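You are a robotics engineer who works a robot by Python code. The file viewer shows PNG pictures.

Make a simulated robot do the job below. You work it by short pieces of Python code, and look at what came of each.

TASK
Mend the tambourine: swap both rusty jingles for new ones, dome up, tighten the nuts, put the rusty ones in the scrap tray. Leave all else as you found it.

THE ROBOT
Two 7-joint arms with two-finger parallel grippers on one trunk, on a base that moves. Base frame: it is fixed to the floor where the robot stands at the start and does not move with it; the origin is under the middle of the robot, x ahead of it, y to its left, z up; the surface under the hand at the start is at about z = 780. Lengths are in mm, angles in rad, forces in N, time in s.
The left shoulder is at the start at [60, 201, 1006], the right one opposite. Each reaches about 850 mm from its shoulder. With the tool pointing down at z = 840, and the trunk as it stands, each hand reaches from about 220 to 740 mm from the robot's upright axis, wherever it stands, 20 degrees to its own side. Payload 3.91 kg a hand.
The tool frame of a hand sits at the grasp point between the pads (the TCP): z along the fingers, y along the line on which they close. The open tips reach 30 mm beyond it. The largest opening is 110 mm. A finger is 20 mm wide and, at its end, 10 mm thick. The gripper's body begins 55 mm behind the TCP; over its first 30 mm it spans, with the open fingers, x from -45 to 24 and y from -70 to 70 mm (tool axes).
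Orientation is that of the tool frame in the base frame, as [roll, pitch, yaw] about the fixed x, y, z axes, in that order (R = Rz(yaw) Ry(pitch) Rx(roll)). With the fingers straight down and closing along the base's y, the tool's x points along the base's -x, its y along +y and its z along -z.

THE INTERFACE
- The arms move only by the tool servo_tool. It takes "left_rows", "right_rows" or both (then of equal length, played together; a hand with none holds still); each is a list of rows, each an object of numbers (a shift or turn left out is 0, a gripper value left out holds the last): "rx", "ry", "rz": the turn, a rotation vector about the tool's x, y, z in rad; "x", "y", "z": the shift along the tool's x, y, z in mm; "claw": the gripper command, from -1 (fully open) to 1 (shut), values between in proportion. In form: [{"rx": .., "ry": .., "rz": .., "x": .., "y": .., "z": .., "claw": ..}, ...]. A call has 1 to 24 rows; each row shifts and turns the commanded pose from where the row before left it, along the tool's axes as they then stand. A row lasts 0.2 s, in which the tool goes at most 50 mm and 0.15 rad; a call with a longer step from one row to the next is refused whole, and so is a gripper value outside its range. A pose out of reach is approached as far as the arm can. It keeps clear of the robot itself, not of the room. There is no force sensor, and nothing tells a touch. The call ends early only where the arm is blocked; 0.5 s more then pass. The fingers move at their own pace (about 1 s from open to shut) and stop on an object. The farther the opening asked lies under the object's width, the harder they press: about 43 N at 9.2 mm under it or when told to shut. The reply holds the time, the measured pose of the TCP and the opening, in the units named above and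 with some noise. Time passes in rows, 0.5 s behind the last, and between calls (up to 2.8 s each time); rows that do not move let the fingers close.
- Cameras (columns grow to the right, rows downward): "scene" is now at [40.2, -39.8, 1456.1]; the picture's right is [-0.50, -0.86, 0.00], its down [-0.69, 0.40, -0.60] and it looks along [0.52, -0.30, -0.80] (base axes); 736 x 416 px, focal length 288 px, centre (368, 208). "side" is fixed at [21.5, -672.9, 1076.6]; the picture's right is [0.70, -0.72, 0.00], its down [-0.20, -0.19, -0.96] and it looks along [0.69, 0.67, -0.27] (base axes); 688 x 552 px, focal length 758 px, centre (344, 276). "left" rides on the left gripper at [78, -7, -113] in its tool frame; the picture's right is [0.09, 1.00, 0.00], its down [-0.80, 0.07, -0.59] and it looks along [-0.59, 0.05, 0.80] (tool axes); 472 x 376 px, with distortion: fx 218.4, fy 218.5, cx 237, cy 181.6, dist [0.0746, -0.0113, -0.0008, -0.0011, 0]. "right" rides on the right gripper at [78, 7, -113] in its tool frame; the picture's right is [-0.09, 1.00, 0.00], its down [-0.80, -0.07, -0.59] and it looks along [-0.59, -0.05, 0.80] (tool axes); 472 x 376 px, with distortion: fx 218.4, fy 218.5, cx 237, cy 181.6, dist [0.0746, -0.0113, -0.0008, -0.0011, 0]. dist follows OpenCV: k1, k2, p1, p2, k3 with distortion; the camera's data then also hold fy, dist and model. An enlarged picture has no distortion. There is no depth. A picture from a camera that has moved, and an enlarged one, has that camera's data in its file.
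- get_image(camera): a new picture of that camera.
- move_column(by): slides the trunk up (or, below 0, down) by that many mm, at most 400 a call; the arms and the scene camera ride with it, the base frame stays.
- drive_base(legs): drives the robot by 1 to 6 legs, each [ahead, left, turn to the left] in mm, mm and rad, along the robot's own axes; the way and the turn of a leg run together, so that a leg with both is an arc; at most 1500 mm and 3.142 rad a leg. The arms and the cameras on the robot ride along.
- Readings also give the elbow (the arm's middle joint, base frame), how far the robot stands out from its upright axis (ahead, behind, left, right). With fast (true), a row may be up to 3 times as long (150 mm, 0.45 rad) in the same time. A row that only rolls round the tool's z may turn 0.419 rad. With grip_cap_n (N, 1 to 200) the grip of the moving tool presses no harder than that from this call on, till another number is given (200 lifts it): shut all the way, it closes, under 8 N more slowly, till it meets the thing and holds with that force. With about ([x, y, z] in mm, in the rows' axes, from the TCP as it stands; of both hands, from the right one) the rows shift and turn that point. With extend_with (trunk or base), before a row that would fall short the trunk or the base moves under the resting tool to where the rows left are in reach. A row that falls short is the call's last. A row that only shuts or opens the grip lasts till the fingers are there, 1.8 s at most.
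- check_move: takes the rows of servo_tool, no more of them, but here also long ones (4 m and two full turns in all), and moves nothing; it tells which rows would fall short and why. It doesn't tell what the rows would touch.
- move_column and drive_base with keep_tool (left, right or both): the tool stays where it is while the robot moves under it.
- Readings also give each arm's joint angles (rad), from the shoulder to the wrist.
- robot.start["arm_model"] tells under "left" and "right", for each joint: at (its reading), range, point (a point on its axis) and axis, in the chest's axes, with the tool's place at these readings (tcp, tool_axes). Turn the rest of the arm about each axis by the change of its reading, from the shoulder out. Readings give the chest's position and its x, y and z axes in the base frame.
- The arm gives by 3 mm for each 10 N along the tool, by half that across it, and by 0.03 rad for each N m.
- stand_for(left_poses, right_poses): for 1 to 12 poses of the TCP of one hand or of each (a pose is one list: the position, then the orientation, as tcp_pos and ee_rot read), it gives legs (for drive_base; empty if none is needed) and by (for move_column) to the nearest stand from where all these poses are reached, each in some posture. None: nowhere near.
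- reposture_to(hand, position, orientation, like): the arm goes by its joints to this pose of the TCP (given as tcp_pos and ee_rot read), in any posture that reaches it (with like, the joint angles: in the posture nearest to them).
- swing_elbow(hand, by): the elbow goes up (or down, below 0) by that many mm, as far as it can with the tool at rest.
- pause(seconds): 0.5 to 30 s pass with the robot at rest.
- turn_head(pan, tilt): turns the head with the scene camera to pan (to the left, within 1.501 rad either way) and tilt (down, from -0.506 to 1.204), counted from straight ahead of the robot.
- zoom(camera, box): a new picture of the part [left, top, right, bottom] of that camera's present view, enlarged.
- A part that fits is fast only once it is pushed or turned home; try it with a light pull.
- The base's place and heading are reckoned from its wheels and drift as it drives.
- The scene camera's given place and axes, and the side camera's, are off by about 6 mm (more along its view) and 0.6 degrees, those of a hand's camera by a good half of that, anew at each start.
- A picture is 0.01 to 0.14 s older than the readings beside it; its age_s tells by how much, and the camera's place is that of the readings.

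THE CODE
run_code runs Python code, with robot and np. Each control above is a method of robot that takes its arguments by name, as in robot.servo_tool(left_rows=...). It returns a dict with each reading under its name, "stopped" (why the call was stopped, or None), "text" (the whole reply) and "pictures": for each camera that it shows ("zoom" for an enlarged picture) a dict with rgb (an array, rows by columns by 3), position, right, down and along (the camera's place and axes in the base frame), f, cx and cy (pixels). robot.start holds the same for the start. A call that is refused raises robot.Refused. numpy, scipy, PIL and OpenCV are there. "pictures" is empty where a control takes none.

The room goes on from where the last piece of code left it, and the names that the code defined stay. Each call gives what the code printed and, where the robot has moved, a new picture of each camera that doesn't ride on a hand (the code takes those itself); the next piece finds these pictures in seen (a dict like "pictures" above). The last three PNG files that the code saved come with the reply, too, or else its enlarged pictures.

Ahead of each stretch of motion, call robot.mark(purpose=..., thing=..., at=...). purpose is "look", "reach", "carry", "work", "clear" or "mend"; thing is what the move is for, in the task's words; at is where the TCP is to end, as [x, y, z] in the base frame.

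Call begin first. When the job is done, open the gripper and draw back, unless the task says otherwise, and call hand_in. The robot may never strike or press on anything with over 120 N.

Request:
begin()

```text
The code runs in /workdir/runs/start0.
clock: 0.0
left_tcp_pos: [518.8, 134.3, 974.1]
left_ee_rot: [-3.141, 0.0, 3.141]
left_width: 109.8
left_joint angles: [-0.281, 0.606, -0.028, 1.422, -0.344, 1.223, 0.393]
left_elbow: [245.0, 246.5, 1286.8]
right_tcp_pos: [406.7, -307.3, 938.6]
right_ee_rot: [-3.141, 0.0, 3.141]
right_width: 109.9
right_joint angles: [0.044, 0.248, -0.122, 1.869, -0.379, 0.998, 0.04]
right_elbow: [139.6, -314.2, 1316.1]
trunk travel left (down, up): [-450.0, 140.0]
robot x, y, heading: [3.6, 0.5, 0.002]
stands out: [567.0, 287.0, 314.0, 379.0]
chest position: [1.3, -0.3, 1006.4]
chest axes: [[1.0, 0.0, -0.0019], [0.0, 1.0, 0.0004], [0.0019, -0.0004, 1.0]]
head pan, tilt: [-0.527, 0.92]
at 0 s; pictures: scene, side
```

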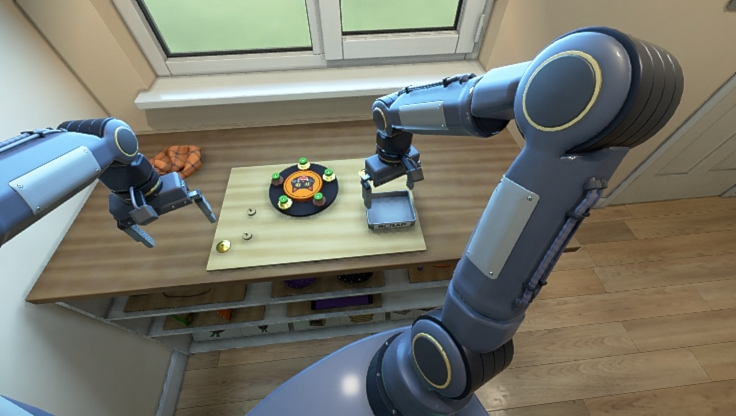

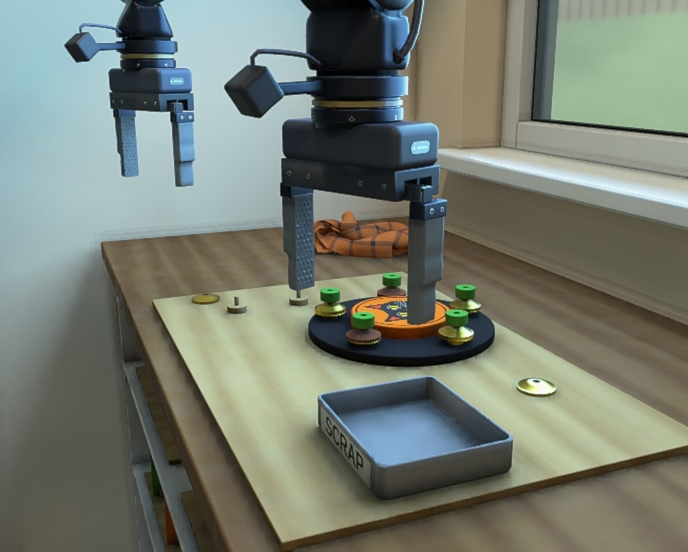

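```python
import json
from PIL import Image
print(robot.start.keys())
print(robot.start['text'])
print(robot.start['arm_model'])
for k,v in robot.start['pictures'].items():
    print(k,{a:b for a,b in v.items() if a!='rgb'})
z1=robot.zoom(camera='scene',box=[255,145,355,225])
z2=robot.zoom(camera='side',box=[295,255,505,375])
z3=robot.zoom(camera='side',box=[175,260,325,340])
for i,z in enumerate([z1,z2,z3]):
    print(z['text'])
    Image.fromarray(z['pictures']['zoom']['rgb']).save(f'z{i}.png')
```

```text
dict_keys(['stopped', 'text', 'clock', 'left_tcp_pos', 'left_ee_rot', 'left_width', 'left_joint angles', 'left_elbow', 'right_tcp_pos', 'right_ee_rot', 'right_width', 'right_joint angles', 'right_elbow', 'trunk travel left (down, up)', 'robot x, y, heading', 'stands out', 'chest position', 'chest axes', 'head pan, tilt', 'pictures', 'arm_model'])
clock: 0.0
left_tcp_pos: [518.8, 134.3, 974.1]
left_ee_rot: [-3.141, 0.0, 3.141]
left_width: 109.8
left_joint angles: [-0.281, 0.606, -0.028, 1.422, -0.344, 1.223, 0.393]
left_elbow: [245.0, 246.5, 1286.8]
right_tcp_pos: [406.7, -307.3, 938.6]
right_ee_rot: [-3.141, 0.0, 3.141]
right_width: 109.9
right_joint angles: [0.044, 0.248, -0.122, 1.869, -0.379, 0.998, 0.04]
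right_elbow: [139.6, -314.2, 1316.1]
trunk travel left (down, up): [-450.0, 140.0]
robot x, y, heading: [3.6, 0.5, 0.002]
stands out: [567.0, 287.0, 314.0, 379.0]
chest position: [1.3, -0.3, 1006.4]
chest axes: [[1.0, 0.0, -0.0019], [0.0, 1.0, 0.0004], [0.0019, -0.0004, 1.0]]
head pan, tilt: [-0.527, 0.92]
{'left': {'at': [-0.28047, 0.60563, -0.0281, 1.42279, -0.34348, 1.224, 0.39218], 'range': [[-2.25147, 2.25147], [-1.46608, 2.05949], [-2.56563, 2.56563], [0.03491, 2.6529], [-2.86234, 2.86234], [-2.00713, 2.00713], [-3.00197, 3.00197]], 'point': [[58.4, 146.6, -150.9], [58.1, 201.8, 0.2], [113.4, 215.4, 84.1], [242.5, 247.2, 279.9], [329.4, 211.3, 246.2], [514.0, 135.0, 174.7], [514.2, 135.0, 104.7]], 'axis': [[-0.0018, 0.3433, 0.9392], [0.2774, 0.9025, -0.3294], [-0.5455, -0.1342, -0.8273], [0.255, 0.9137, -0.3164], [-0.8701, 0.3596, 0.3372], [0.3822, 0.9241, 0.0007], [-0.0029, 0.0004, 1.0]], 'slides': [False, False, False, False, False, False, False], 'tcp': [514.6, 134.9, -30.3], 'tool_axes': [[-1.0, -0.0001, -0.0029], [-0.0001, 1.0, -0.0004], [0.0029, -0.0004, -1.0]]}, 'right': {'at': [0.04433, 0.24784, -0.12217, 1.86995, -0.37804, 0.99903, 0.04014], 'range': [[-2.25147, 2.25147], [-1.46608, 2.05949], [-2.56563, 2.56563], [0.03491, 2.6529], [-2.86234, 2.86234], [-2.00713, 2.00713], [-3.00197, 3.00197]], 'point': [[58.4, -145.9, -150.8], [58.1, -201.0, 0.4], [82.8, -235.7, 92.4], [140.3, -316.7, 307.2], [224.4, -313.4, 253.5], [403.1, -306.4, 139.3], [403.4, -306.4, 69.3]], 'axis': [[0.0018, 0.3425, -0.9395], [0.0437, 0.9386, 0.3423], [0.2433, -0.3423, 0.9076], [0.1614, 0.9369, 0.3101], [0.8423, 0.033, -0.5381], [-0.0398, 0.9992, -0.0011], [0.0037, -0.001, -1.0]], 'slides': [False, False, False, False, False, False, False], 'tcp': [403.9, -306.6, -65.7], 'tool_axes':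 [[-1.0, 0.0003, -0.0037], [0.0003, 1.0, -0.001], [0.0037, -0.001, -1.0]]}}
scene {'position': array([  40.2,  -39.8, 1456.1]), 'right': array([-5.025e-01, -8.645e-01,  6.000e-04]), 'down': array([-0.6887,  0.3999, -0.6048]), 'along': array([ 0.5227, -0.3043, -0.7964]), 'f': 288.0, 'cx': 368.0, 'cy': 208.0, 'age_s': 0.038}
right {'position': array([ 329.1, -300.7, 1050.8]), 'right': array([8.870e-02, 9.961e-01, 1.000e-04]), 'down': array([ 0.7997, -0.0713,  0.5961]), 'along': array([ 0.5938, -0.0528, -0.803 ]), 'f': 218.4, 'cx': 237.0, 'cy': 181.6, 'fy': 218.5, 'dist': array([ 0.0746, -0.0113, -0.0008, -0.0011,  0.    ]), 'model': 'radial', 'age_s': 0.03}
left {'position': array([ 438.8,  127.9, 1087.3]), 'right': array([-8.810e-02,  9.961e-01, -5.000e-04]), 'down': array([0.801 , 0.0712, 0.5945]), 'along': array([ 0.5922,  0.052 , -0.8041]), 'f': 218.4, 'cx': 237.0, 'cy': 181.6, 'fy': 218.5, 'dist': array([ 0.0746, -0.0113, -0.0008, -0.0011,  0.    ]), 'model': 'radial', 'age_s': 0.028}
side {'position': array([  21.5, -672.9, 1076.6]), 'right': array([ 0.6988, -0.7153,  0.    ]), 'down': array([-0.196 , -0.1915, -0.9617]), 'along': array([ 0.6879,  0.6721, -0.2741]), 'f': 758.3, 'cx': 344.0, 'cy': 276.0, 'age_s': 0.103}
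5.20 times; it has an f, cx and cy of its own
3.28 times; it has an f, cx and cy of its own
4.59 times; it has an f, cx and cy of its own
at 0 s; pictures: z0.png, z1.png, z2.png
```

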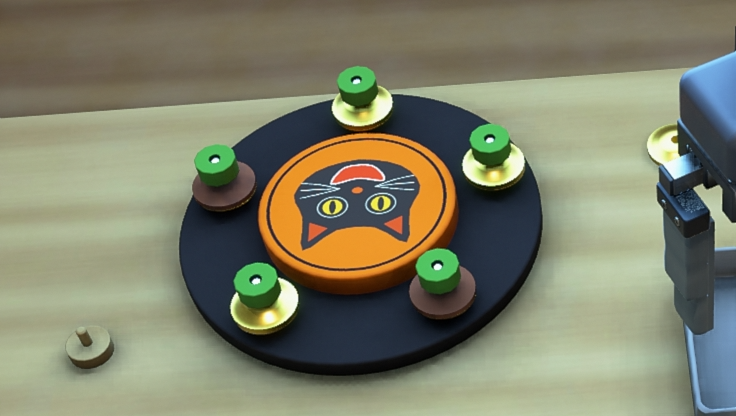

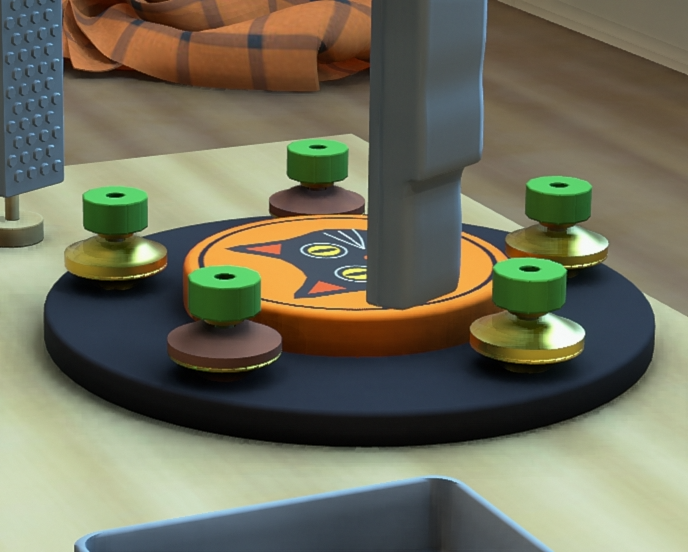

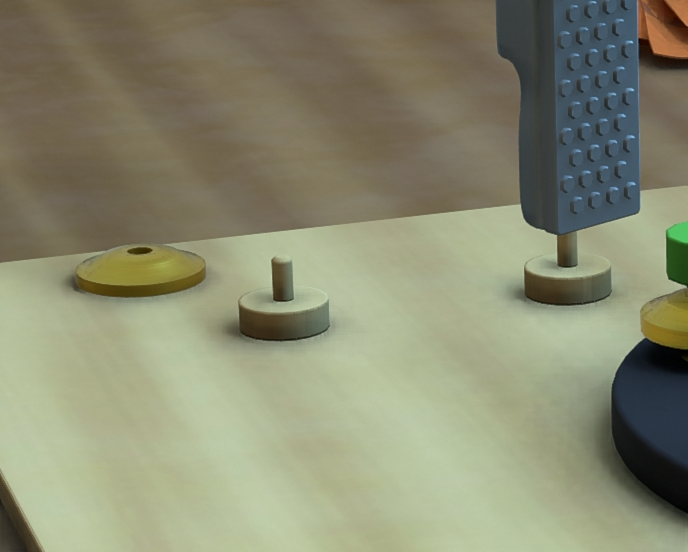

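```python
def sv(z,name,cam='zoom'):
    Image.fromarray(z['pictures'][cam]['rgb']).save(name)
    return z['pictures'][cam]
gl=sv(robot.get_image(camera='left'),'l.png','left')
gr=sv(robot.get_image(camera='right'),'r.png','right')
za=sv(robot.zoom(camera='side',box=[480,340,600,430]),'za.png')
```

```text
at 0 s; pictures: l.png, r.png, za.png
```

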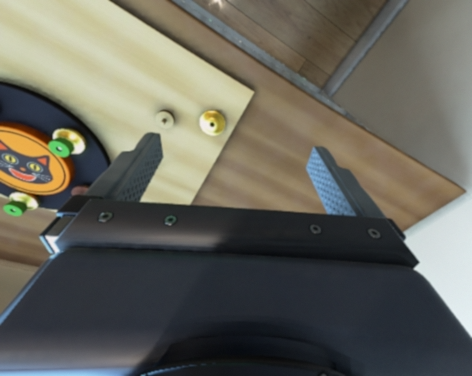

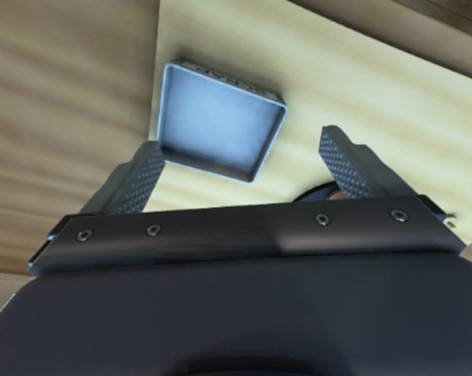

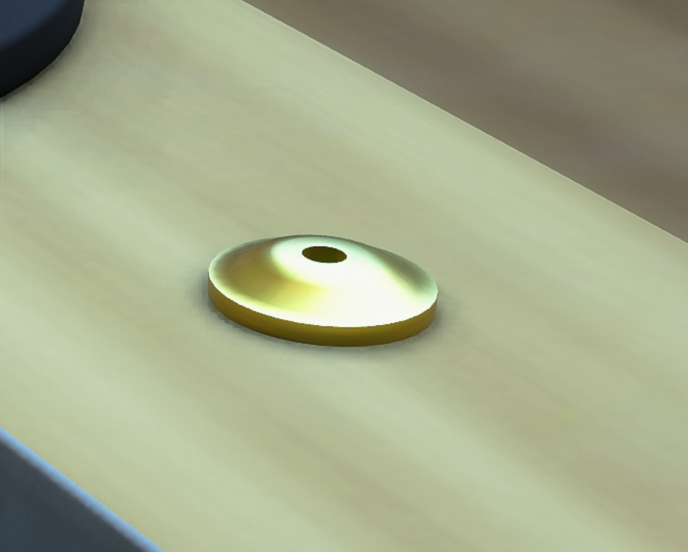

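```python
zb=sv(robot.zoom(camera='side',box=[310,280,424,372]),'zb.png')
zc=sv(robot.zoom(camera='scene',box=[200,195,322,264]),'zc.png')
zd=sv(robot.zoom(camera='side',box=[400,270,514,362]),'zd.png')
```

```text
at 0 s; pictures: zb.png, zc.png, zd.png
```

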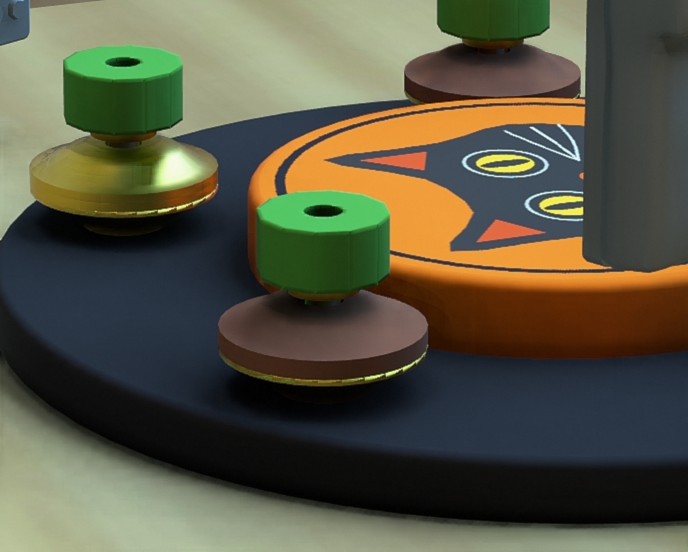

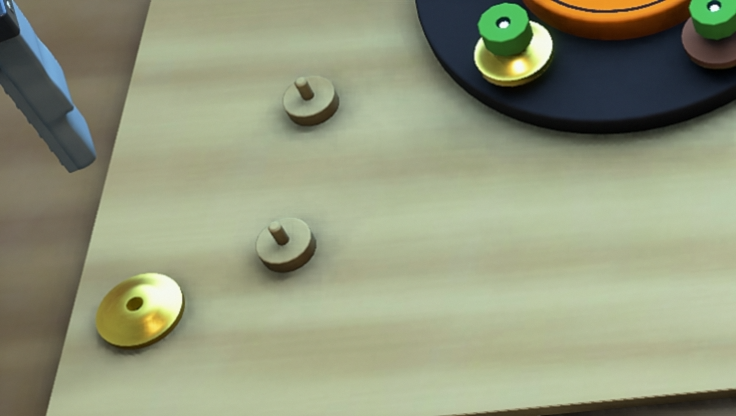

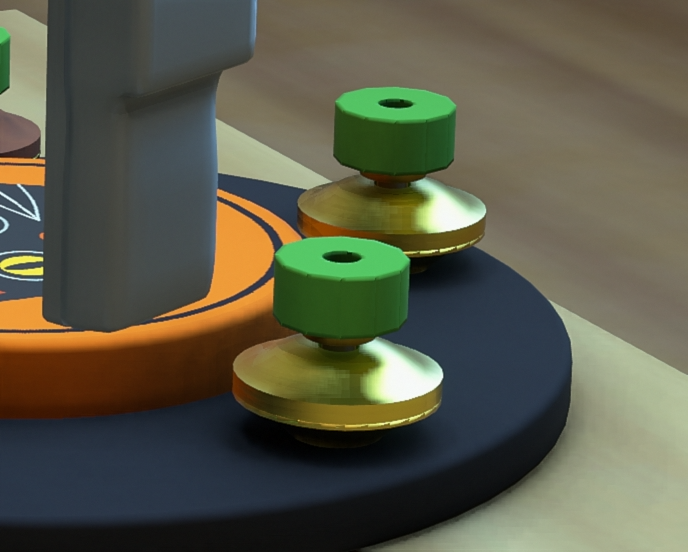

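```python
import cv2
from scipy.spatial.transform import Rotation as Rot
np.set_printoptions(precision=2,suppress=True,linewidth=160)
def P(z,cam='zoom'): return z['pictures'][cam] if 'pictures' in z else z
def ray(p,u,v):
    p=P(p)
    if 'dist' in p and p.get('dist') is not None and np.any(p['dist']):
        K=np.array([[p['f'],0,p['cx']],[0,p.get('fy',p['f']),p['cy']],[0,0,1]])
        x,y=cv2.undistortPoints(np.array([[[u,v]]],float),K,np.array(p['dist']))[0,0]
    else:
        x=(u-p['cx'])/p['f']; y=(v-p['cy'])/p.get('fy',p['f'])
    d=np.array(p['along'])+x*np.array(p['right'])+y*np.array(p['down'])
    return np.array(p['position'],float),d/np.linalg.norm(d)
def proj(p,X):
    p=P(p); d=np.array(X,float)-p['position']
    z=d@p['along']; x=d@p['right']/z; y=d@p['down']/z
    if 'dist' in p and p.get('dist') is not None and np.any(p['dist']):
        k1,k2,p1,p2,k3=p['dist']; r2=x*x+y*y; s=1+k1*r2+k2*r2*r2+k3*r2**3
        x,y=x*s+2*p1*x*y+p2*(r2+2*x*x), y*s+p1*(r2+2*y*y)+2*p2*x*y
    return np.array([p['cx']+p['f']*x,p['cy']+p.get('fy',p['f'])*y])
def tri(*rs):
    A=np.zeros((3,3));b=np.zeros(3)
    for o,d in rs:
        M=np.eye(3)-np.outer(d,d);A+=M;b+=M@o
    X=np.linalg.solve(A,b)
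    return X,[float(np.round(np.linalg.norm(np.cross(X-o,d)),2)) for o,d in rs]
def onz(r,z):
    o,d=r; return o+d*(z-o[2])/d[2]
for k in (z1,z2,z3): print({a:b for a,b in P(k).items() if a!='rgb'})
a={'N1':(356,80),'N2':(490,138),'A':(437,265),'N4':(256,280),'B':(215,159)}
b={'N4':(115,195),'A':(225,276),'N2':(529,268),'N1':(559,185),'B':(317,147)}
for k in a: print(k,tri(ray(z1,*a[k]),ray(z2,*b[k])))
print('peg near',tri(ray(zc,275,226),ray(z3,282,259)))
print('peg far base top',tri(ray(zc,310,96),ray(z3,567,264)))
print('peg near base top',tri(ray(zc,285,240),ray(z3,283,298)))
print('new L',tri(ray(zc,135,303),ray(z3,140,250)))
print('new R',tri(ray(z1,676,139),ray(za,324,254)))
```

```text
{'position': array([  40.2,  -39.8, 1456.1]), 'right': array([-0.5 , -0.86,  0.  ]), 'down': array([-0.69,  0.4 , -0.6 ]), 'along': array([ 0.52, -0.3 , -0.8 ]), 'f': 1497.6, 'cx': 695.6, 'cy': 327.6, 'age_s': 0.038}
{'position': array([  21.5, -672.9, 1076.6]), 'right': array([ 0.7 , -0.72,  0.  ]), 'down': array([-0.2 , -0.19, -0.96]), 'along': array([ 0.69,  0.67, -0.27]), 'f': 2484.3, 'cx': 160.5, 'cy': 148.2, 'age_s': 0.103}
{'position': array([  21.5, -672.9, 1076.6]), 'right': array([ 0.7 , -0.72,  0.  ]), 'down': array([-0.2 , -0.19, -0.96]), 'along': array([ 0.69,  0.67, -0.27]), 'f': 3478.1, 'cx': 775.1, 'cy': 165.9, 'age_s': 0.103}
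N1 (array([ 711.74, -194.99,  829.44]), [2.78, 2.78])
N2 (array([ 627.28, -243.59,  830.52]), [2.3, 2.3])
A (array([ 557.53, -178.67,  828.82]), [1.52, 1.52])
N4 (array([597.51, -90.12, 827.6 ]), [1.84, 1.84])
B (array([ 692.82, -100.41,  828.2 ]), [2.82, 2.82])
peg near (array([561.66,  35.81, 800.83]), [1.86, 1.86])
peg far base top (array([633.33,   2.22, 790.96]), [2.22, 2.22])
peg near base top (array([560.79,  35.18, 790.16]), [1.67, 1.67])
new L (array([562.41, 101.4 , 788.88]), [1.89, 1.89])
new R (array([ 602.29, -352.88,  796.18]), [1.99, 1.99])
at 0 s; pictures: none, as the robot has not moved
```

```python
S0=robot.start['pictures']['scene']; D0=robot.start['pictures']['side']
for n,uv in dict(tl=(27,298),tr=(580,245),bl=(207,269),br=(426,249),bfl=(232,168)).items(): print(n,onz(ray(S0,*uv),780))
print('cab foot',onz(ray(S0,190,353),0),onz(ray(S0,440,322),0))
for uv in [(165,64),(287,106),(252,181),(157,155)]: print('tray',onz(ray(gr,*uv),808))
dn=[-np.pi,0,np.pi]
print(robot.stand_for(left_poses=[[557,-179,850]+dn,[693,-100,850]+dn,[693,-100,920]+dn],right_poses=[[557,-179,840]+dn,[693,-100,840]+dn,[602,-353,815]+dn,[562,101,815]+dn,[460,-330,840]+dn])['text'])
ze=sv(robot.zoom(camera='scene',box=[180,280,560,416]),'ze.png')
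zf=sv(robot.zoom(camera='left',box=[0,90,120,220]),'zf.png')
zg=sv(robot.zoom(camera='left',box=[125,85,265,185]),'zg.png')
```

```text
tl [658.94 539.04 780.  ]
tr [  89.98 -728.    780.  ]
bl [521.04 152.96 780.  ]
br [ 288.04 -362.74  780.  ]
bfl [851.92   6.11 780.  ]
cab foot [683.49 530.53   0.  ] [ 215.19 -548.95    0.  ]
tray [ 361.1  -373.55  808.  ]
tray [ 411.26 -253.18  808.  ]
tray [ 509.46 -295.93  808.  ]
tray [ 458.33 -413.05  808.  ]
legs: [[150.0, 150.0, 0.0], [0.0, 0.0, -0.524]]
by: 0.0
at 0 s; pictures: scene, side, ze.png, zf.png, zg.png
```

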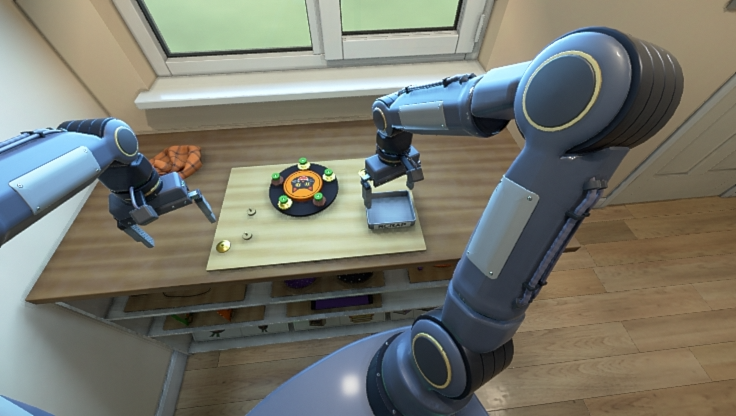

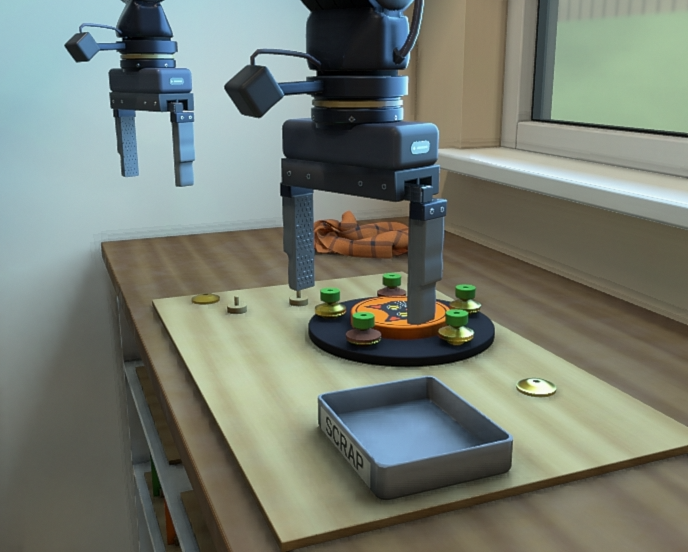

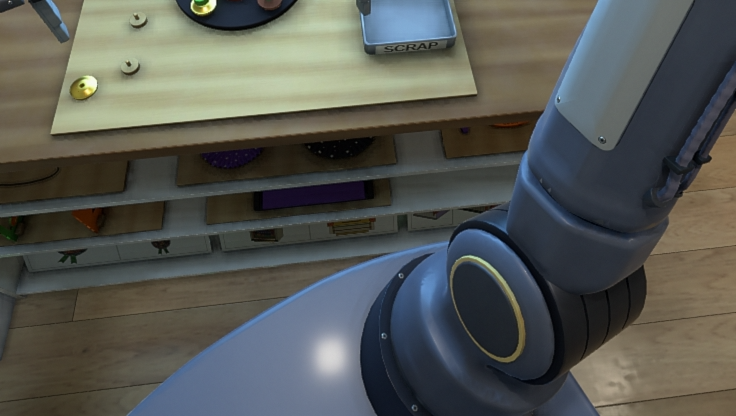

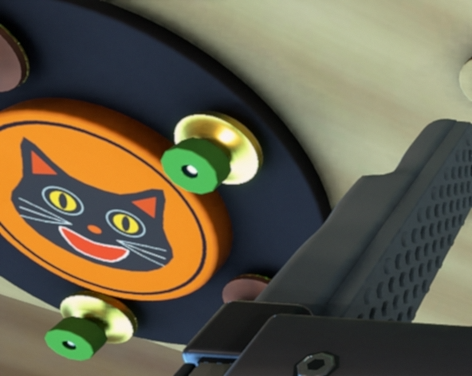

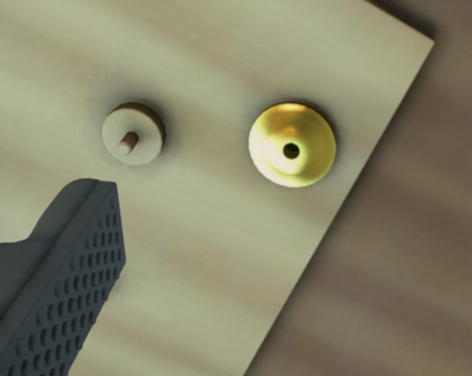

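```python
for i in range(4):
    g=robot.get_image(camera='left'); print({k:v for k,v in g.items() if k not in('pictures',)}, g['pictures']['left']['position'],np.round(g['pictures']['left']['along']*1000,1))
print(robot.check_move(left_rows=[{'z':50}])['text'])
print(robot.check_move(left_rows=[{'x':-170,'y':-230,'z':120}])['text'])
print(robot.check_move(right_rows=[{'x':-286,'y':207,'z':90}])['text'])
import inspect
print([m for m in dir(robot) if not m.startswith('_')])
```

```text
{'stopped': None, 'text': 'taken', 'taken': ''} [ 438.8  127.9 1087.3] [ 592.2   52.  -804.1]
{'stopped': None, 'text': 'taken', 'taken': ''} [ 438.8  127.9 1087.3] [ 592.2   52.  -804.1]
{'stopped': None, 'text': 'taken', 'taken': ''} [ 438.8  127.9 1087.3] [ 592.2   52.  -804.1]
{'stopped': None, 'text': 'taken', 'taken': ''} [ 438.8  127.9 1087.3] [ 592.2   52.  -804.1]
every row is in reach
left hand would fall short: row 1 (row 1: joint 4 at its end (1 is at the shoulder); short by 59.0 mm and 0.0 rad; no clear posture reaches the last pose from here; it does with the base 71.0 mm ahead and -71.0 to the left; it does with the tool turned by [0.0, -0.524, 0.0] rad about the base axes; with extend_with the robot looks for a place from which the rows are in reach)
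every row is in reach
['Refused', 'start']
at 0 s; pictures: scene, side
```

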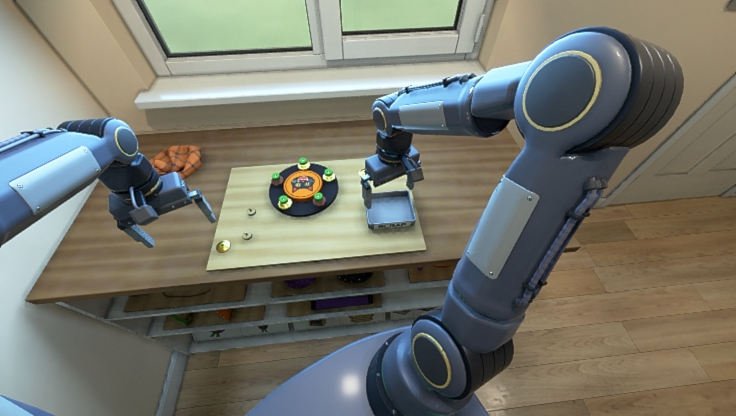

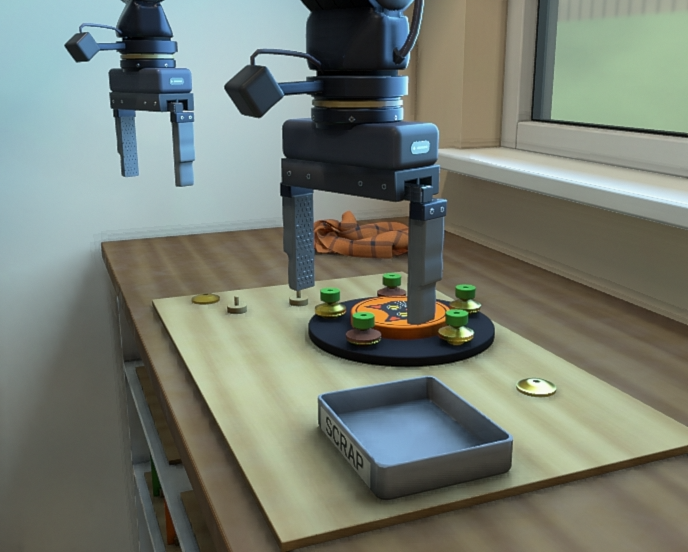

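```python
zpre={'z1':P(z1),'z2':P(z2),'z3':P(z3),'za':za,'zb':zb,'zc':zc,'zd':zd,'zf':zf,'zg':zg}
robot.mark(purpose='reach',thing='nut over the near rusty jingle',at=[645,33,974])
r=robot.drive_base(legs=[[88,142,-0.42]])
print(r['text'])
```

```text
clock: 1.8
left_tcp_pos: [642.8, 26.8, 973.1]
left_ee_rot: [3.139, -0.002, 2.716]
left_width: 109.8
left_joint angles: [-0.281, 0.606, -0.028, 1.422, -0.344, 1.227, 0.393]
left_elbow: [439.7, 244.8, 1285.2]
right_tcp_pos: [359.5, -327.8, 938.0]
right_ee_rot: [-3.141, 0.0, 2.715]
right_width: 109.9
right_joint angles: [0.044, 0.246, -0.122, 1.869, -0.377, 1.0, 0.04]
right_elbow: [113.3, -227.8, 1312.9]
trunk travel left (down, up): [-450.0, 140.0]
robot x, y, heading: [113.2, 121.4, -0.422]
stands out: [567.0, 287.0, 313.0, 380.0]
chest position: [116.0, 117.7, 1005.6]
chest axes: [[0.9109, -0.4126, -0.0017], [0.4126, 0.9109, 0.0009], [0.0012, -0.0015, 1.0]]
head pan, tilt: [-0.527, 0.92]
at 2 s; pictures: scene, side
```

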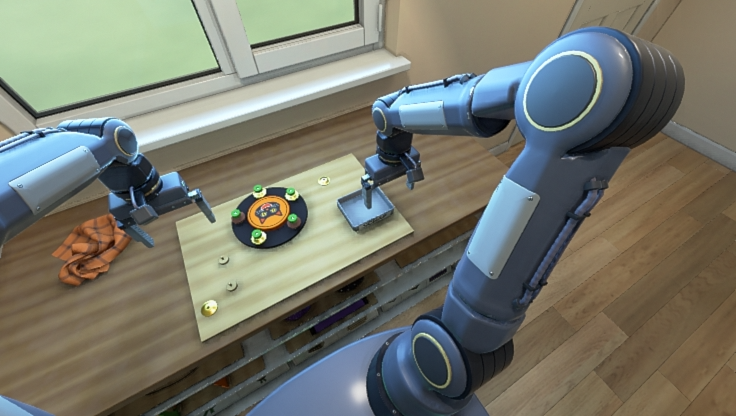

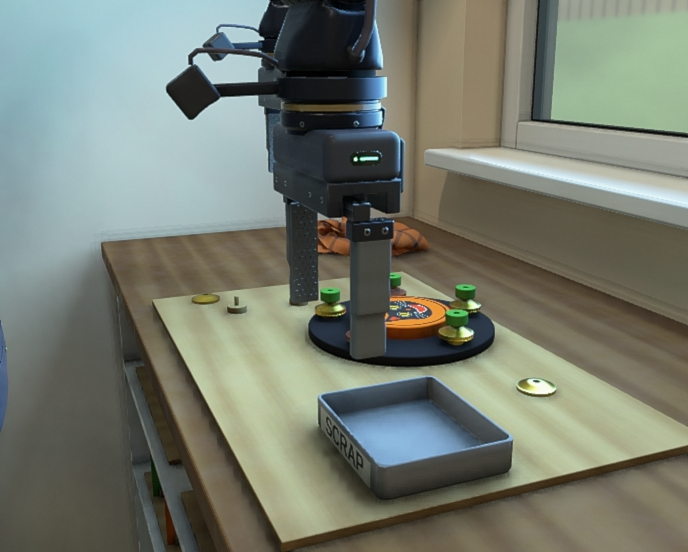

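```python
R1=r
def zoom(cam,box,name=None):
    p=robot.zoom(camera=cam,box=[float(x) for x in box])['pictures']['zoom']
    if name: Image.fromarray(p['rgb']).save(name)
    return p
def img(cam,name=None):
    p=robot.get_image(camera=cam)['pictures'][cam]
    if name: Image.fromarray(p['rgb']).save(name)
    return p
l1=img('left','l.png'); r1=img('right','r.png')
s1=zoom('scene',[215,176,338,245],'s1.png')
print({a:b for a,b in l1.items() if a!='rgb'});print({a:b for a,b in r1.items() if a!='rgb'});print({a:b for a,b in s1.items() if a!='rgb'})
```

```text
{'position': array([ 567.4,   54.2, 1088.2]), 'right': array([0.33, 0.94, 0.  ]), 'down': array([ 0.76, -0.27,  0.59]), 'along': array([ 0.56, -0.19, -0.81]), 'f': 218.4, 'cx': 237.0, 'cy': 181.6, 'fy': 218.5, 'dist': array([ 0.07, -0.01, -0.  , -0.  ,  0.  ]), 'model': 'radial', 'age_s': 0.018}
{'position': array([ 290.3, -290.6, 1052.1]), 'right': array([0.49, 0.87, 0.  ]), 'down': array([ 0.7 , -0.4 ,  0.59]), 'along': array([ 0.52, -0.29, -0.8 ]), 'f': 218.4, 'cx': 237.0, 'cy': 181.6, 'fy': 218.5, 'dist': array([ 0.07, -0.01, -0.  , -0.  ,  0.  ]), 'model': 'radial', 'age_s': 0.019}
{'position': array([ 135.3,   66.2, 1456.1]), 'right': array([-0.81, -0.58,  0.  ]), 'down': array([-0.46,  0.65, -0.6 ]), 'along': array([ 0.35, -0.49, -0.8 ]), 'f': 1723.4, 'cx': 915.5, 'cy': 193.0, 'age_s': 0.028}
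at 2 s; pictures: l.png, r.png, s1.png
```

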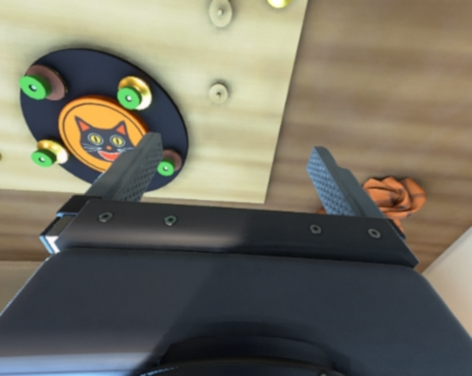

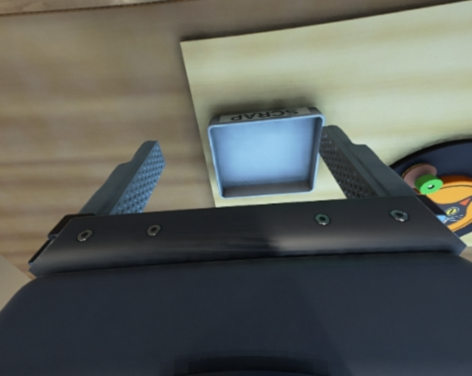

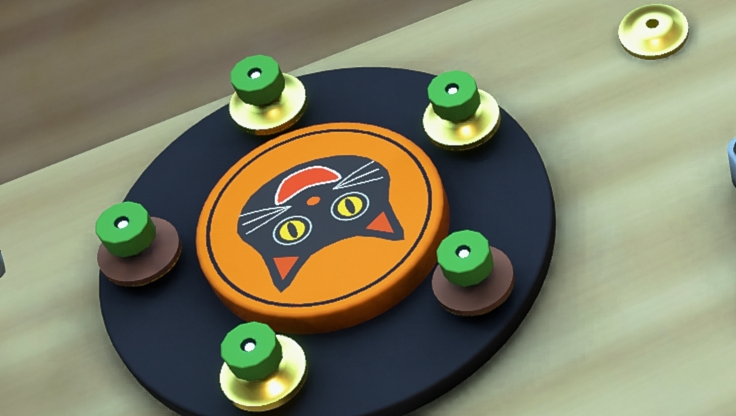

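```python
lf1=zoom('left',[110,115,189,178],'a.png')
lf2=zoom('left',[285,130,364,193],'b.png')
sf=zoom('side',[280,275,395,367],'c.png')
```

```text
at 2 s; pictures: a.png, b.png, c.png
```

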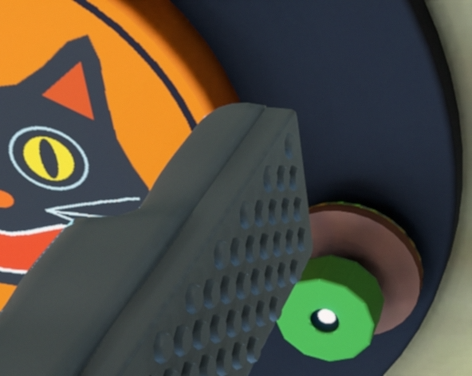

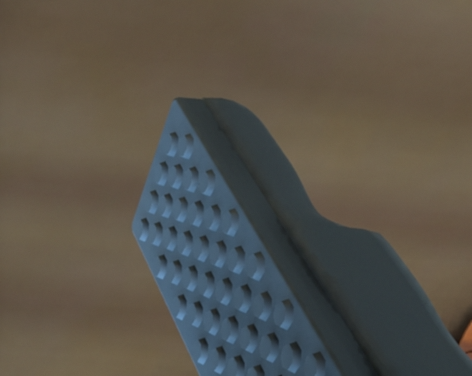

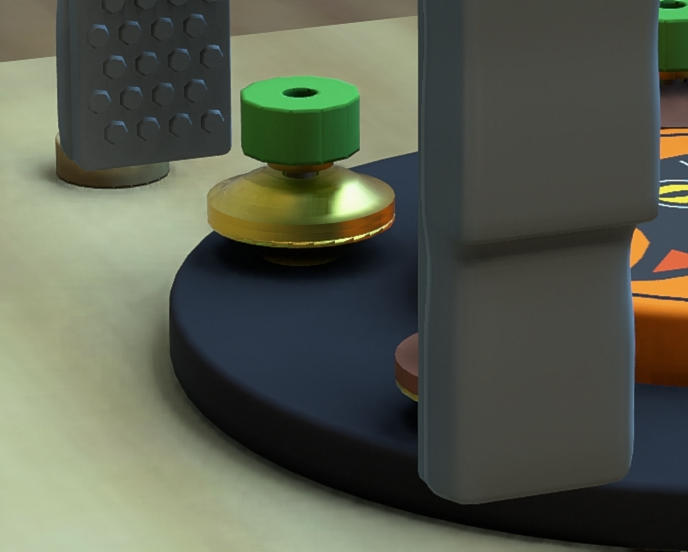

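```python
from scipy import ndimage as ndi
SZ={'scene':(736,416),'side':(688,552),'left':(472,376),'right':(472,376)}
def zoomat(cam,X,k=6,name=None,full=None):
    full=full or img(cam)
    u,v=proj(full,X); W,H=SZ[cam]; w,h=W/k,H/k
    l=min(max(u-w/2,0),W-w); t=min(max(v-h/2,0),H-h)
    return zoom(cam,[l,t,l+w,t+h],name)
def greenness(rgb):
    a=rgb.astype(float); return (a[...,1]-np.maximum(a[...,0],a[...,2]))/(a[...,1]+10)
def nut_holes(p,thr=0.2):
    rgb=p['rgb']; g=(greenness(rgb)>thr)&(rgb[...,1]>45)
    lab,n=ndi.label(g); out=[]
    for i in range(1,n+1):
        m=lab==i
        if m.sum()<400: continue
        f=ndi.binary_fill_holes(m)&~m
        l2,n2=ndi.label(f)
        if n2==0: continue
        j=1+np.argmax(ndi.sum(f,l2,range(1,n2+1))); h=l2==j
        if h.sum()<25: continue
        # refine: half-way threshold against the top face
        ring=ndi.binary_dilation(h,iterations=5)&~ndi.binary_dilation(h,iterations=3)
        a=rgb.astype(float); d=a[...,1]-np.maximum(a[...,0],a[...,2]); top=np.median(d[ring])
        reg=ndi.binary_dilation(h,iterations=3); w=np.clip(1-d/top,0,1)*reg
        hh=ndi.binary_fill_holes(w>0.5)
        yy,xx=np.nonzero(hh); out.append((xx.mean()+0.5,yy.mean()+0.5,int(hh.sum())))
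    return out
for k in ['z1','z2','zb','zd','zf']: print(k,np.round(nut_holes(zpre[k]),1).tolist())
print('s1',np.round(nut_holes(s1),1).tolist())
N0={'N1':[711.7,-195,829],'N2':[627.3,-243.6,829],'A':[557.5,-178.7,829],'N4':[597.5,-90.1,829],'B':[692.8,-100.4,829]}
post={}
for cam,ks in (('left',['A','N4','N2','B']),('right',['A'])):
    for k in ks:
        p=zoomat(cam,N0[k]); post[cam,k]=p
        print(cam,k,proj(p,N0[k]),np.round(nut_holes(p),1).tolist(),p['f'],p['cx'],p['cy'])
def tool_R(rot): return Rot.from_euler('xyz',rot).as_matrix()
RL=tool_R(R1['left_ee_rot'])
np.set_printoptions(precision=4)
print([RL.T@l1[k] for k in ('right','down','along')], RL.T@(l1['position']-R1['left_tcp_pos']))
RR=tool_R(R1['right_ee_rot'])
print([RR.T@r1[k] for k in ('right','down','along')], RR.T@(r1['position']-R1['right_tcp_pos']))
np.set_printoptions(precision=2)
rf1=zoom('right',[115,120,194,183],'a.png')
rf2=zoom('right',[295,110,374,173],'b.png')
s2=zoom('scene',[165,250,288,319],'c.png')
```

```text
z1 [[356.3, 80.2, 63.0], [489.8, 138.8, 66.0], [214.7, 159.1, 69.0], [437.4, 265.2, 85.0], [255.7, 279.6, 85.0]]
z2 [[115.5, 195.5, 39.0], [529.8, 269.0, 60.0], [224.8, 276.6, 72.0]]
zb [[125.4, 62.6, 170.0], [324.2, 211.4, 300.0]]
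zd [[396.0, 104.2, 167.0], [342.7, 257.6, 255.0]]
zf [[189.7, 171.2, 145.0], [69.5, 345.0, 66.0]]
s1 [[254.7, 73.3, 110.0], [452.1, 88.8, 110.0], [121.8, 222.4, 133.0], [463.2, 251.5, 139.0], [248.6, 345.0, 161.0]]
left A [166.6 190.9] [[195.0, 185.5, 1048.0]] 1359.2 1391.2 732.9
left N4 [232.9  187.38] [[256.3, 180.8, 966.0]] 1338.2 902.6 674.6
left N2 [213.44 190.03] [[243.9, 191.7, 587.0]] 1364.5 1404.7 320.4
left B [232.7  188.23] [[252.9, 184.9, 515.0]] 1319.4 681.7 261.6
right A [240.38 187.75] [[307.0, 169.2, 621.0]] 1348.5 -839.9 137.5
[array([0.089 , 0.996 , 0.0004]), array([-0.8009,  0.0717, -0.5945]), array([-0.5922,  0.0526,  0.8041])] [  80.2163   -5.8759 -114.9554]
[array([-0.0864,  0.9963, -0.0013]), array([-0.8018, -0.0703, -0.5936]), array([-0.5914, -0.0503,  0.8048])] [  78.3906    5.1656 -114.1031]
at 2 s; pictures: a.png, b.png, c.png
```

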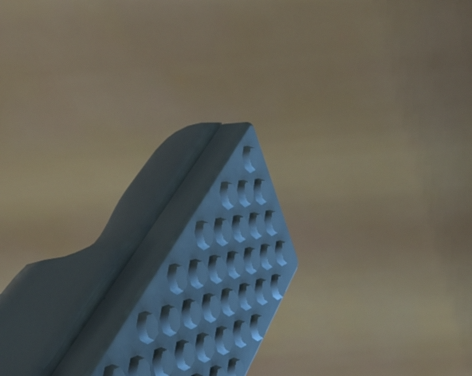

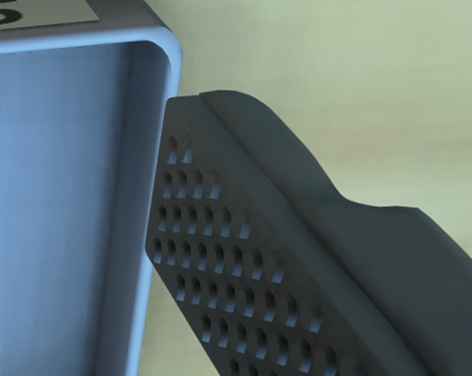

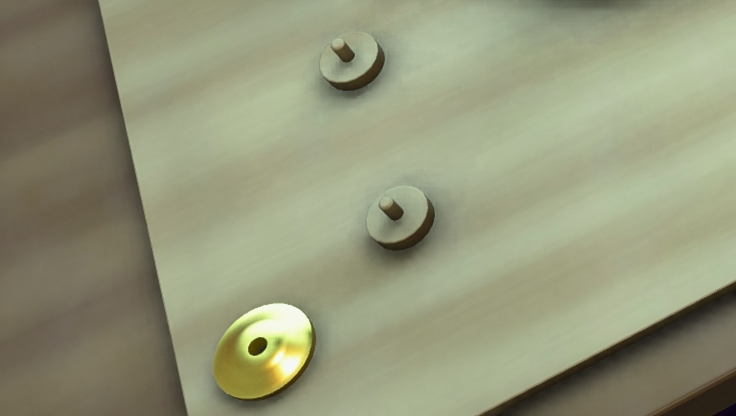

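```python
from scipy.optimize import least_squares
def camR(p): 
    M=np.stack([p['right'],p['down'],p['along']],1); U,_,Vt=np.linalg.svd(M); return U@Vt
def mk(al,rt):
    al=np.array(al)/np.linalg.norm(al); rt=np.array(rt)-al*(np.array(rt)@al); rt/=np.linalg.norm(rt); return np.stack([rt,np.cross(al,rt),al],1)
HC={'left':(np.array([78.,-7,-113]),mk([-0.5922,0.0526,0.8041],[0.0885,0.996,0])),'right':(np.array([78.,7,-113]),mk([-0.5922,-0.0526,0.8041],[-0.0885,0.996,0]))}
def pix(p,Xc): return np.array([p['cx']+p['f']*Xc[0]/Xc[2],p['cy']+p.get('fy',p['f'])*Xc[1]/Xc[2]])
def rv(v): return Rot.from_rotvec(v).as_matrix()
ST=robot.start
# shots: name -> (cam, pre?, pos, R)
def handshot(h,rd,p):
    Rt=tool_R(rd[h+'_ee_rot']); t=np.array(rd[h+'_tcp_pos'])
    Rt2=camR(p)@HC[h][1].T; t2=p['position']-Rt2@HC[h][0]
    Rm=Rot.from_matrix([Rt,Rt2]).mean().as_matrix()
    return (t+t2)/2,Rm
shots={'S0':('scene',1,S0['position'],camR(S0)),'S1':('scene',0,s1['position'],camR(s1)),'D':('side',1,D0['position'],camR(D0)),
 'L0':('left',1)+handshot('left',ST,gl),'L1':('left',0)+handshot('left',R1,l1),'R0':('right',1)+handshot('right',ST,gr),'R1':('right',0)+handshot('right',R1,r1)}
obs=[]
def add(sh,p,pt,u,v,s=1.0): obs.append((sh,p,pt,np.array([u,v],float),s))
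for k,uv in dict(N1=(356.3,80.2),N2=(489.8,138.8),B=(214.7,159.1),A=(437.4,265.2),N4=(255.7,279.6)).items(): add('S0',zpre['z1'],k,*uv,0.5)
for k,uv in dict(N1=(254.7,73.3),N2=(452.1,88.8),B=(121.8,222.4),A=(463.2,251.5),N4=(248.6,345.0)).items(): add('S1',s1,k,*uv,0.5)
add('D',zb,'N4',125.4,62.6,0.7);add('D',zb,'A',324.2,211.4,0.7);add('D',zd,'N1',396,104.2,0.7);add('D',zd,'N2',342.7,257.6,0.7);add('D',zpre['z2'],'B',317.5,147.5,1)
add('L0',zf,'N4',189.7,171.2,0.7);add('L0',zf,'N1',69.5,345,0.7)
add('L1',post['left','A'],'A',195,185.5,0.7);add('L1',post['left','N4'],'N4',256.3,180.8,0.7);add('L1',post['left','N2'],'N2',243.9,191.7,0.7);add('L1',post['left','B'],'B',252.9,184.9,0.7)
add('R1',post['right','A'],'A',307,169.2,0.7)
add('S0',zc,'JL',135,303.5);add('D',zpre['z3'],'JL',140,250.5);add('L0',zg,'JL',291.5,151);add('S1',s2,'JL',258,346.5)
add('S0',zpre['z1'],'JR',676,139,2);add('D',za,'JR',324.5,254.5);add('S1',s1,'JR',652.5,23.5)
add('S0',zc,'P1',275,226,1.5);add('D',zpre['z3'],'P1',282,258,1.5);add('L0',zg,'P1',124,149,1.5);add('S1',s2,'P1',386,203,1.5)
# finger corners in own camera
fobs=[('left',lf1,[10,-54.9,30],(296,109)),('left',lf1,[-10,-54.9,30],(312,249)),('left',lf2,[10,54.9,30],(176,97)),('left',lf2,[-10,54.9,30],(131,229)),
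      ('right',rf1,[10,-54.9,30],(250,122)),('right',rf1,[-10,-54.9,30],(298,264)),('right',rf2,[10,54.9,30],(167,97)),('right',rf2,[-10,54.9,30],(145,250))]
for h,p,X,uv in fobs: print(h,X,pix(p,HC[h][1].T@(np.array(X)-HC[h][0])),uv)
sobs=[('R1',sf,[10,54.9,30],(76,171)),('R1',sf,[-10,54.9,30],(231,155)),('R0',zpre['z3'],[10,54.9,30],(558,234)),('R0',zpre['z3'],[-10,54.9,30],(639,214))]
names=['N1','N2','A','N4','B']
def build():
    idx={};x0=[];sg=[]
    def reg(n,v,s): idx[n]=slice(len(x0),len(x0)+len(v)); x0.extend(v); sg.extend(s if hasattr(s,'__len__') else [s]*len(v))
    reg('pent',[637,-161,829,82,-0.42],[1e3]*4+[10]); reg('JL',[562,101],1e3);reg('JR',[602,-353],1e3);reg('zj',[792],1e3);reg('P1',[561,35,802],1e3)
    reg('scene',[0]*6,[3.5,3.5,6,.006,.006,.006]);reg('side',[0]*6,[3.5,3.5,6,.006,.006,.006]);reg('left',[0]*6,[2,2,3.5,.0035,.0035,.0035]);reg('right',[0]*6,[2,2,3.5,.0035,.0035,.0035])
    reg('odo',[0]*3,[4,4,.006]);reg('fin',[0,0,0],[.5,.5,.7])
    for s in shots:
        if s!='D': reg(s,[0]*6,[.7,.7,.7,.001,.001,.001])
    return idx,np.array(x0,float),np.array(sg,float)
def model(x,idx):
    g=lambda n:x[idx[n]]
    c=g('pent');pts={k:np.array([c[0]+c[3]*np.cos(c[4]-i*2*np.pi/5),c[1]+c[3]*np.sin(c[4]-i*2*np.pi/5),c[2]]) for i,k in enumerate(names)}
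    pts['JL']=np.r_[g('JL'),g('zj')];pts['JR']=np.r_[g('JR'),g('zj')];pts['P1']=g('P1')
    o=g('odo');Ro=rv([0,0,o[2]]);to=np.array([o[0],o[1],0])
    cams={};tools={}
    for s,(cam,pre,t,R) in shots.items():
        if s!='D': n=g(s); t=t+n[:3]; R=rv(n[3:])@R
        if pre: t=Ro@t+to; R=Ro@R
        if cam in HC: tools[s]=(t,R); t=t+R@HC[cam][0]; R=R@HC[cam][1]
        e=g(cam); cams[s]=(t+R@e[:3],R@rv(e[3:]))
    hc={h:(HC[h][0]+HC[h][1]@g(h)[:3],HC[h][1]@rv(g(h)[3:])) for h in HC}
    return pts,cams,tools,hc
def fin(X,f): X=np.array(X,float); return X+np.array([np.sign(X[0])*f[0],np.sign(X[1])*f[1],f[2]])
def resid(x,idx,x0,sg,show=False):
    pts,cams,tools,hc=model(x,idx);res=[];f=x[idx['fin']]
    for sh,p,pt,uv,s in obs:
        t,R=cams[sh];e=pix(p,R.T@(pts[pt]-t))-uv;res+=list(e/s)
        if show: print(sh,pt,e)
    for h,p,X,uv in fobs:
        t,R=hc[h];e=pix(p,R.T@(fin(X,f)-t))-uv;res+=list(e/1.5)
        if show: print(h,X,e)
    for sh,p,X,uv in sobs:
        t,R=cams['D'];tt,Rt=tools[sh];e=pix(p,R.T@(tt+Rt@fin(X,f)-t))-uv;res+=list(e/2)
        if show: print('side',sh,X,e)
    return np.r_[res,(x-x0)/sg]
def solve(show=True):
    global sol,idx,pts,cams,tools,hc
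    idx,x0,sg=build()
    sol=least_squares(resid,x0,args=(idx,x0,sg),x_scale=np.minimum(sg,5))
    if show: resid(sol.x,idx,x0,sg,True)
    pts,cams,tools,hc=model(sol.x,idx)
    sd=np.sqrt(np.diag(np.linalg.inv(sol.jac.T@sol.jac)))
    print('cost',sol.cost)
    for k in idx: print(k,np.round(sol.x[idx[k]],4).tolist(),np.round(sd[idx[k]],3).tolist() if k in('pent','JL','JR','zj','fin') else '')
    print(pts)
solve()
```

```text
left [10, -54.9, 30] [289.33 104.17] (296, 109)
left [-10, -54.9, 30] [308.52 253.52] (312, 249)
left [10, 54.9, 30] [179.73  90.86] (176, 97)
left [-10, 54.9, 30] [134.   229.54] (131, 229)
right [10, -54.9, 30] [261.71 150.21] (250, 122)
right [-10, -54.9, 30] [307.56 289.24] (298, 264)
right [10, 54.9, 30] [123.07 133.27] (167, 97)
right [-10, 54.9, 30] [103.88 282.62] (145, 250)
S0 N1 [0.09 0.  ]
S0 N2 [-0.2  0. ]
S0 B [ 0.18 -0.08]
S0 A [-0.1  -0.03]
S0 N4 [ 0.13 -0.18]
S1 N1 [0.   0.03]
S1 N2 [-0.11  0.12]
S1 B [-0.01  0.  ]
S1 A [-0.03 -0.08]
S1 N4 [ 0.09 -0.22]
D N4 [-0.94  0.06]
D A [0.38 0.23]
D N1 [ 0.28 -0.09]
D N2 [-0.27  0.11]
D B [ 0.82 -0.24]
L0 N4 [-0.01  0.19]
L0 N1 [ 0.19 -0.29]
L1 A [0.09 0.  ]
L1 N4 [ 0.   -0.21]
L1 N2 [-0.1   0.06]
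L1 B [-0.04  0.22]
R1 A [0.07 0.14]
S0 JL [-0.16  0.46]
D JL [ 0.37 -0.33]
L0 JL [-0.35  0.11]
S1 JL [0.15 0.41]
S0 JR [0.67 1.15]
D JR [ 0.11 -0.06]
S1 JR [-0.16  0.32]
S0 P1 [-0.54  0.46]
D P1 [ 0.52 -0.24]
L0 P1 [ 0.13 -0.5 ]
S1 P1 [ 0.24 -0.18]
left [10, -54.9, 30] [-0.71 -0.6 ]
left [-10, -54.9, 30] [0.62 1.4 ]
left [10, 54.9, 30] [-0.52 -0.11]
left [-10, 54.9, 30] [ 0.74 -0.55]
right [10, -54.9, 30] [ 0.37 -0.3 ]
right [-10, -54.9, 30] [0.07 0.33]
right [10, 54.9, 30] [-0.08 -0.59]
right [-10, 54.9, 30] [-0.68  0.39]
side R1 [10, 54.9, 30] [3.39 0.48]
side R1 [-10, 54.9, 30] [-3.11 -1.19]
side R0 [10, 54.9, 30] [-0.98  1.76]
side R0 [-10, 54.9, 30] [ 1.02 -1.6 ]
cost 18.36140952686432
pent [637.9176, -156.7184, 831.5863, 81.9015, -0.4186] [0.664, 0.659, 0.88, 0.207, 0.002]
JL [558.5964, 103.3924] [0.827, 0.722]
JR [605.4195, -347.7297] [0.855, 1.005]
zj [795.8309] [0.924]
P1 [558.789, 38.8146, 807.1746] 
scene [-1.4389, -1.3399, 5.2471, -0.0016, -0.0055, -0.0052] 
side [-0.7576, -0.1962, -4.7557, 0.0068, -0.0011, 0.0041] 
left [-0.4747, 0.3611, -3.8873, 0.0002, 0.0024, -0.0026] 
right [-2.0751, 2.0448, 6.5074, -0.0037, 0.0014, 0.0031] 
odo [-0.4818, 0.9887, -0.0013] 
fin [-0.2603, 0.8529, 0.0917] [0.076, 0.278, 0.646]
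S0 [-0.0036, 0.0047, 0.0878, 0.0, -0.0, -0.0001] 
S1 [0.098, -0.0423, -0.1123, 0.0001, 0.0001, 0.0003] 
L0 [0.0178, -0.0075, -0.4777, 0.0003, 0.0002, 0.0001] 
L1 [-0.1222, -0.0793, 0.334, -0.0002, -0.0001, -0.0001] 
R0 [0.0351, 0.0534, 0.1257, 0.0, 0.0, 0.0] 
R1 [0.039, 0.0913, 0.0172, 0.0002, -0.0003, -0.0001] 
{'N1': array([ 712.75, -190.01,  831.59]), 'N2': array([ 629.38, -238.17,  831.59]), 'A': array([ 557.81, -173.77,  831.59]), 'N4': array([596.95, -85.8 , 831.59]), 'B': array([692.71, -95.84, 831.59]), 'JL': array([558.6 , 103.39, 795.83]), 'JR': array([ 605.42, -347.73,  795.83]), 'P1': array([558.79,  38.81, 807.17])}
at 2 s; pictures: none, as the robot has not moved
```

```python
def cray(tR,p,u,v):
    t,R=tR; d=R@np.array([(u-p['cx'])/p['f'],(v-p['cy'])/p.get('fy',p['f']),1]); return t,d/np.linalg.norm(d)
def cproj(tR,p,X): return pix(p,tR[1].T@(np.array(X)-tR[0]))
def oncyl(r,c,rad):
    o,d=r; a=d[:2]@d[:2]; q=o[:2]-c[:2]; b=q@d[:2]; s=(-b-np.sqrt(b*b-a*(q@q-rad*rad)))/a; return o+s*d
def lat(r,c):
    o,d=r; n=np.array([-d[1],d[0]]);n/=np.linalg.norm(n); return (c[:2]-o[:2])@n
D=cams['D']
def big(p,box,k,name):
    im=Image.fromarray(p['rgb']).crop(box); im=im.resize((im.width*k,im.height*k),Image.BICUBIC); im.save(name)
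big(zb,(200,170,450,420),4,'a.png'); big(za,(195,215,455,365),4,'b.png'); big(zb,(15,30,235,250),4,'c.png')
```

```text
at 2 s; pictures: a.png, b.png, c.png
```

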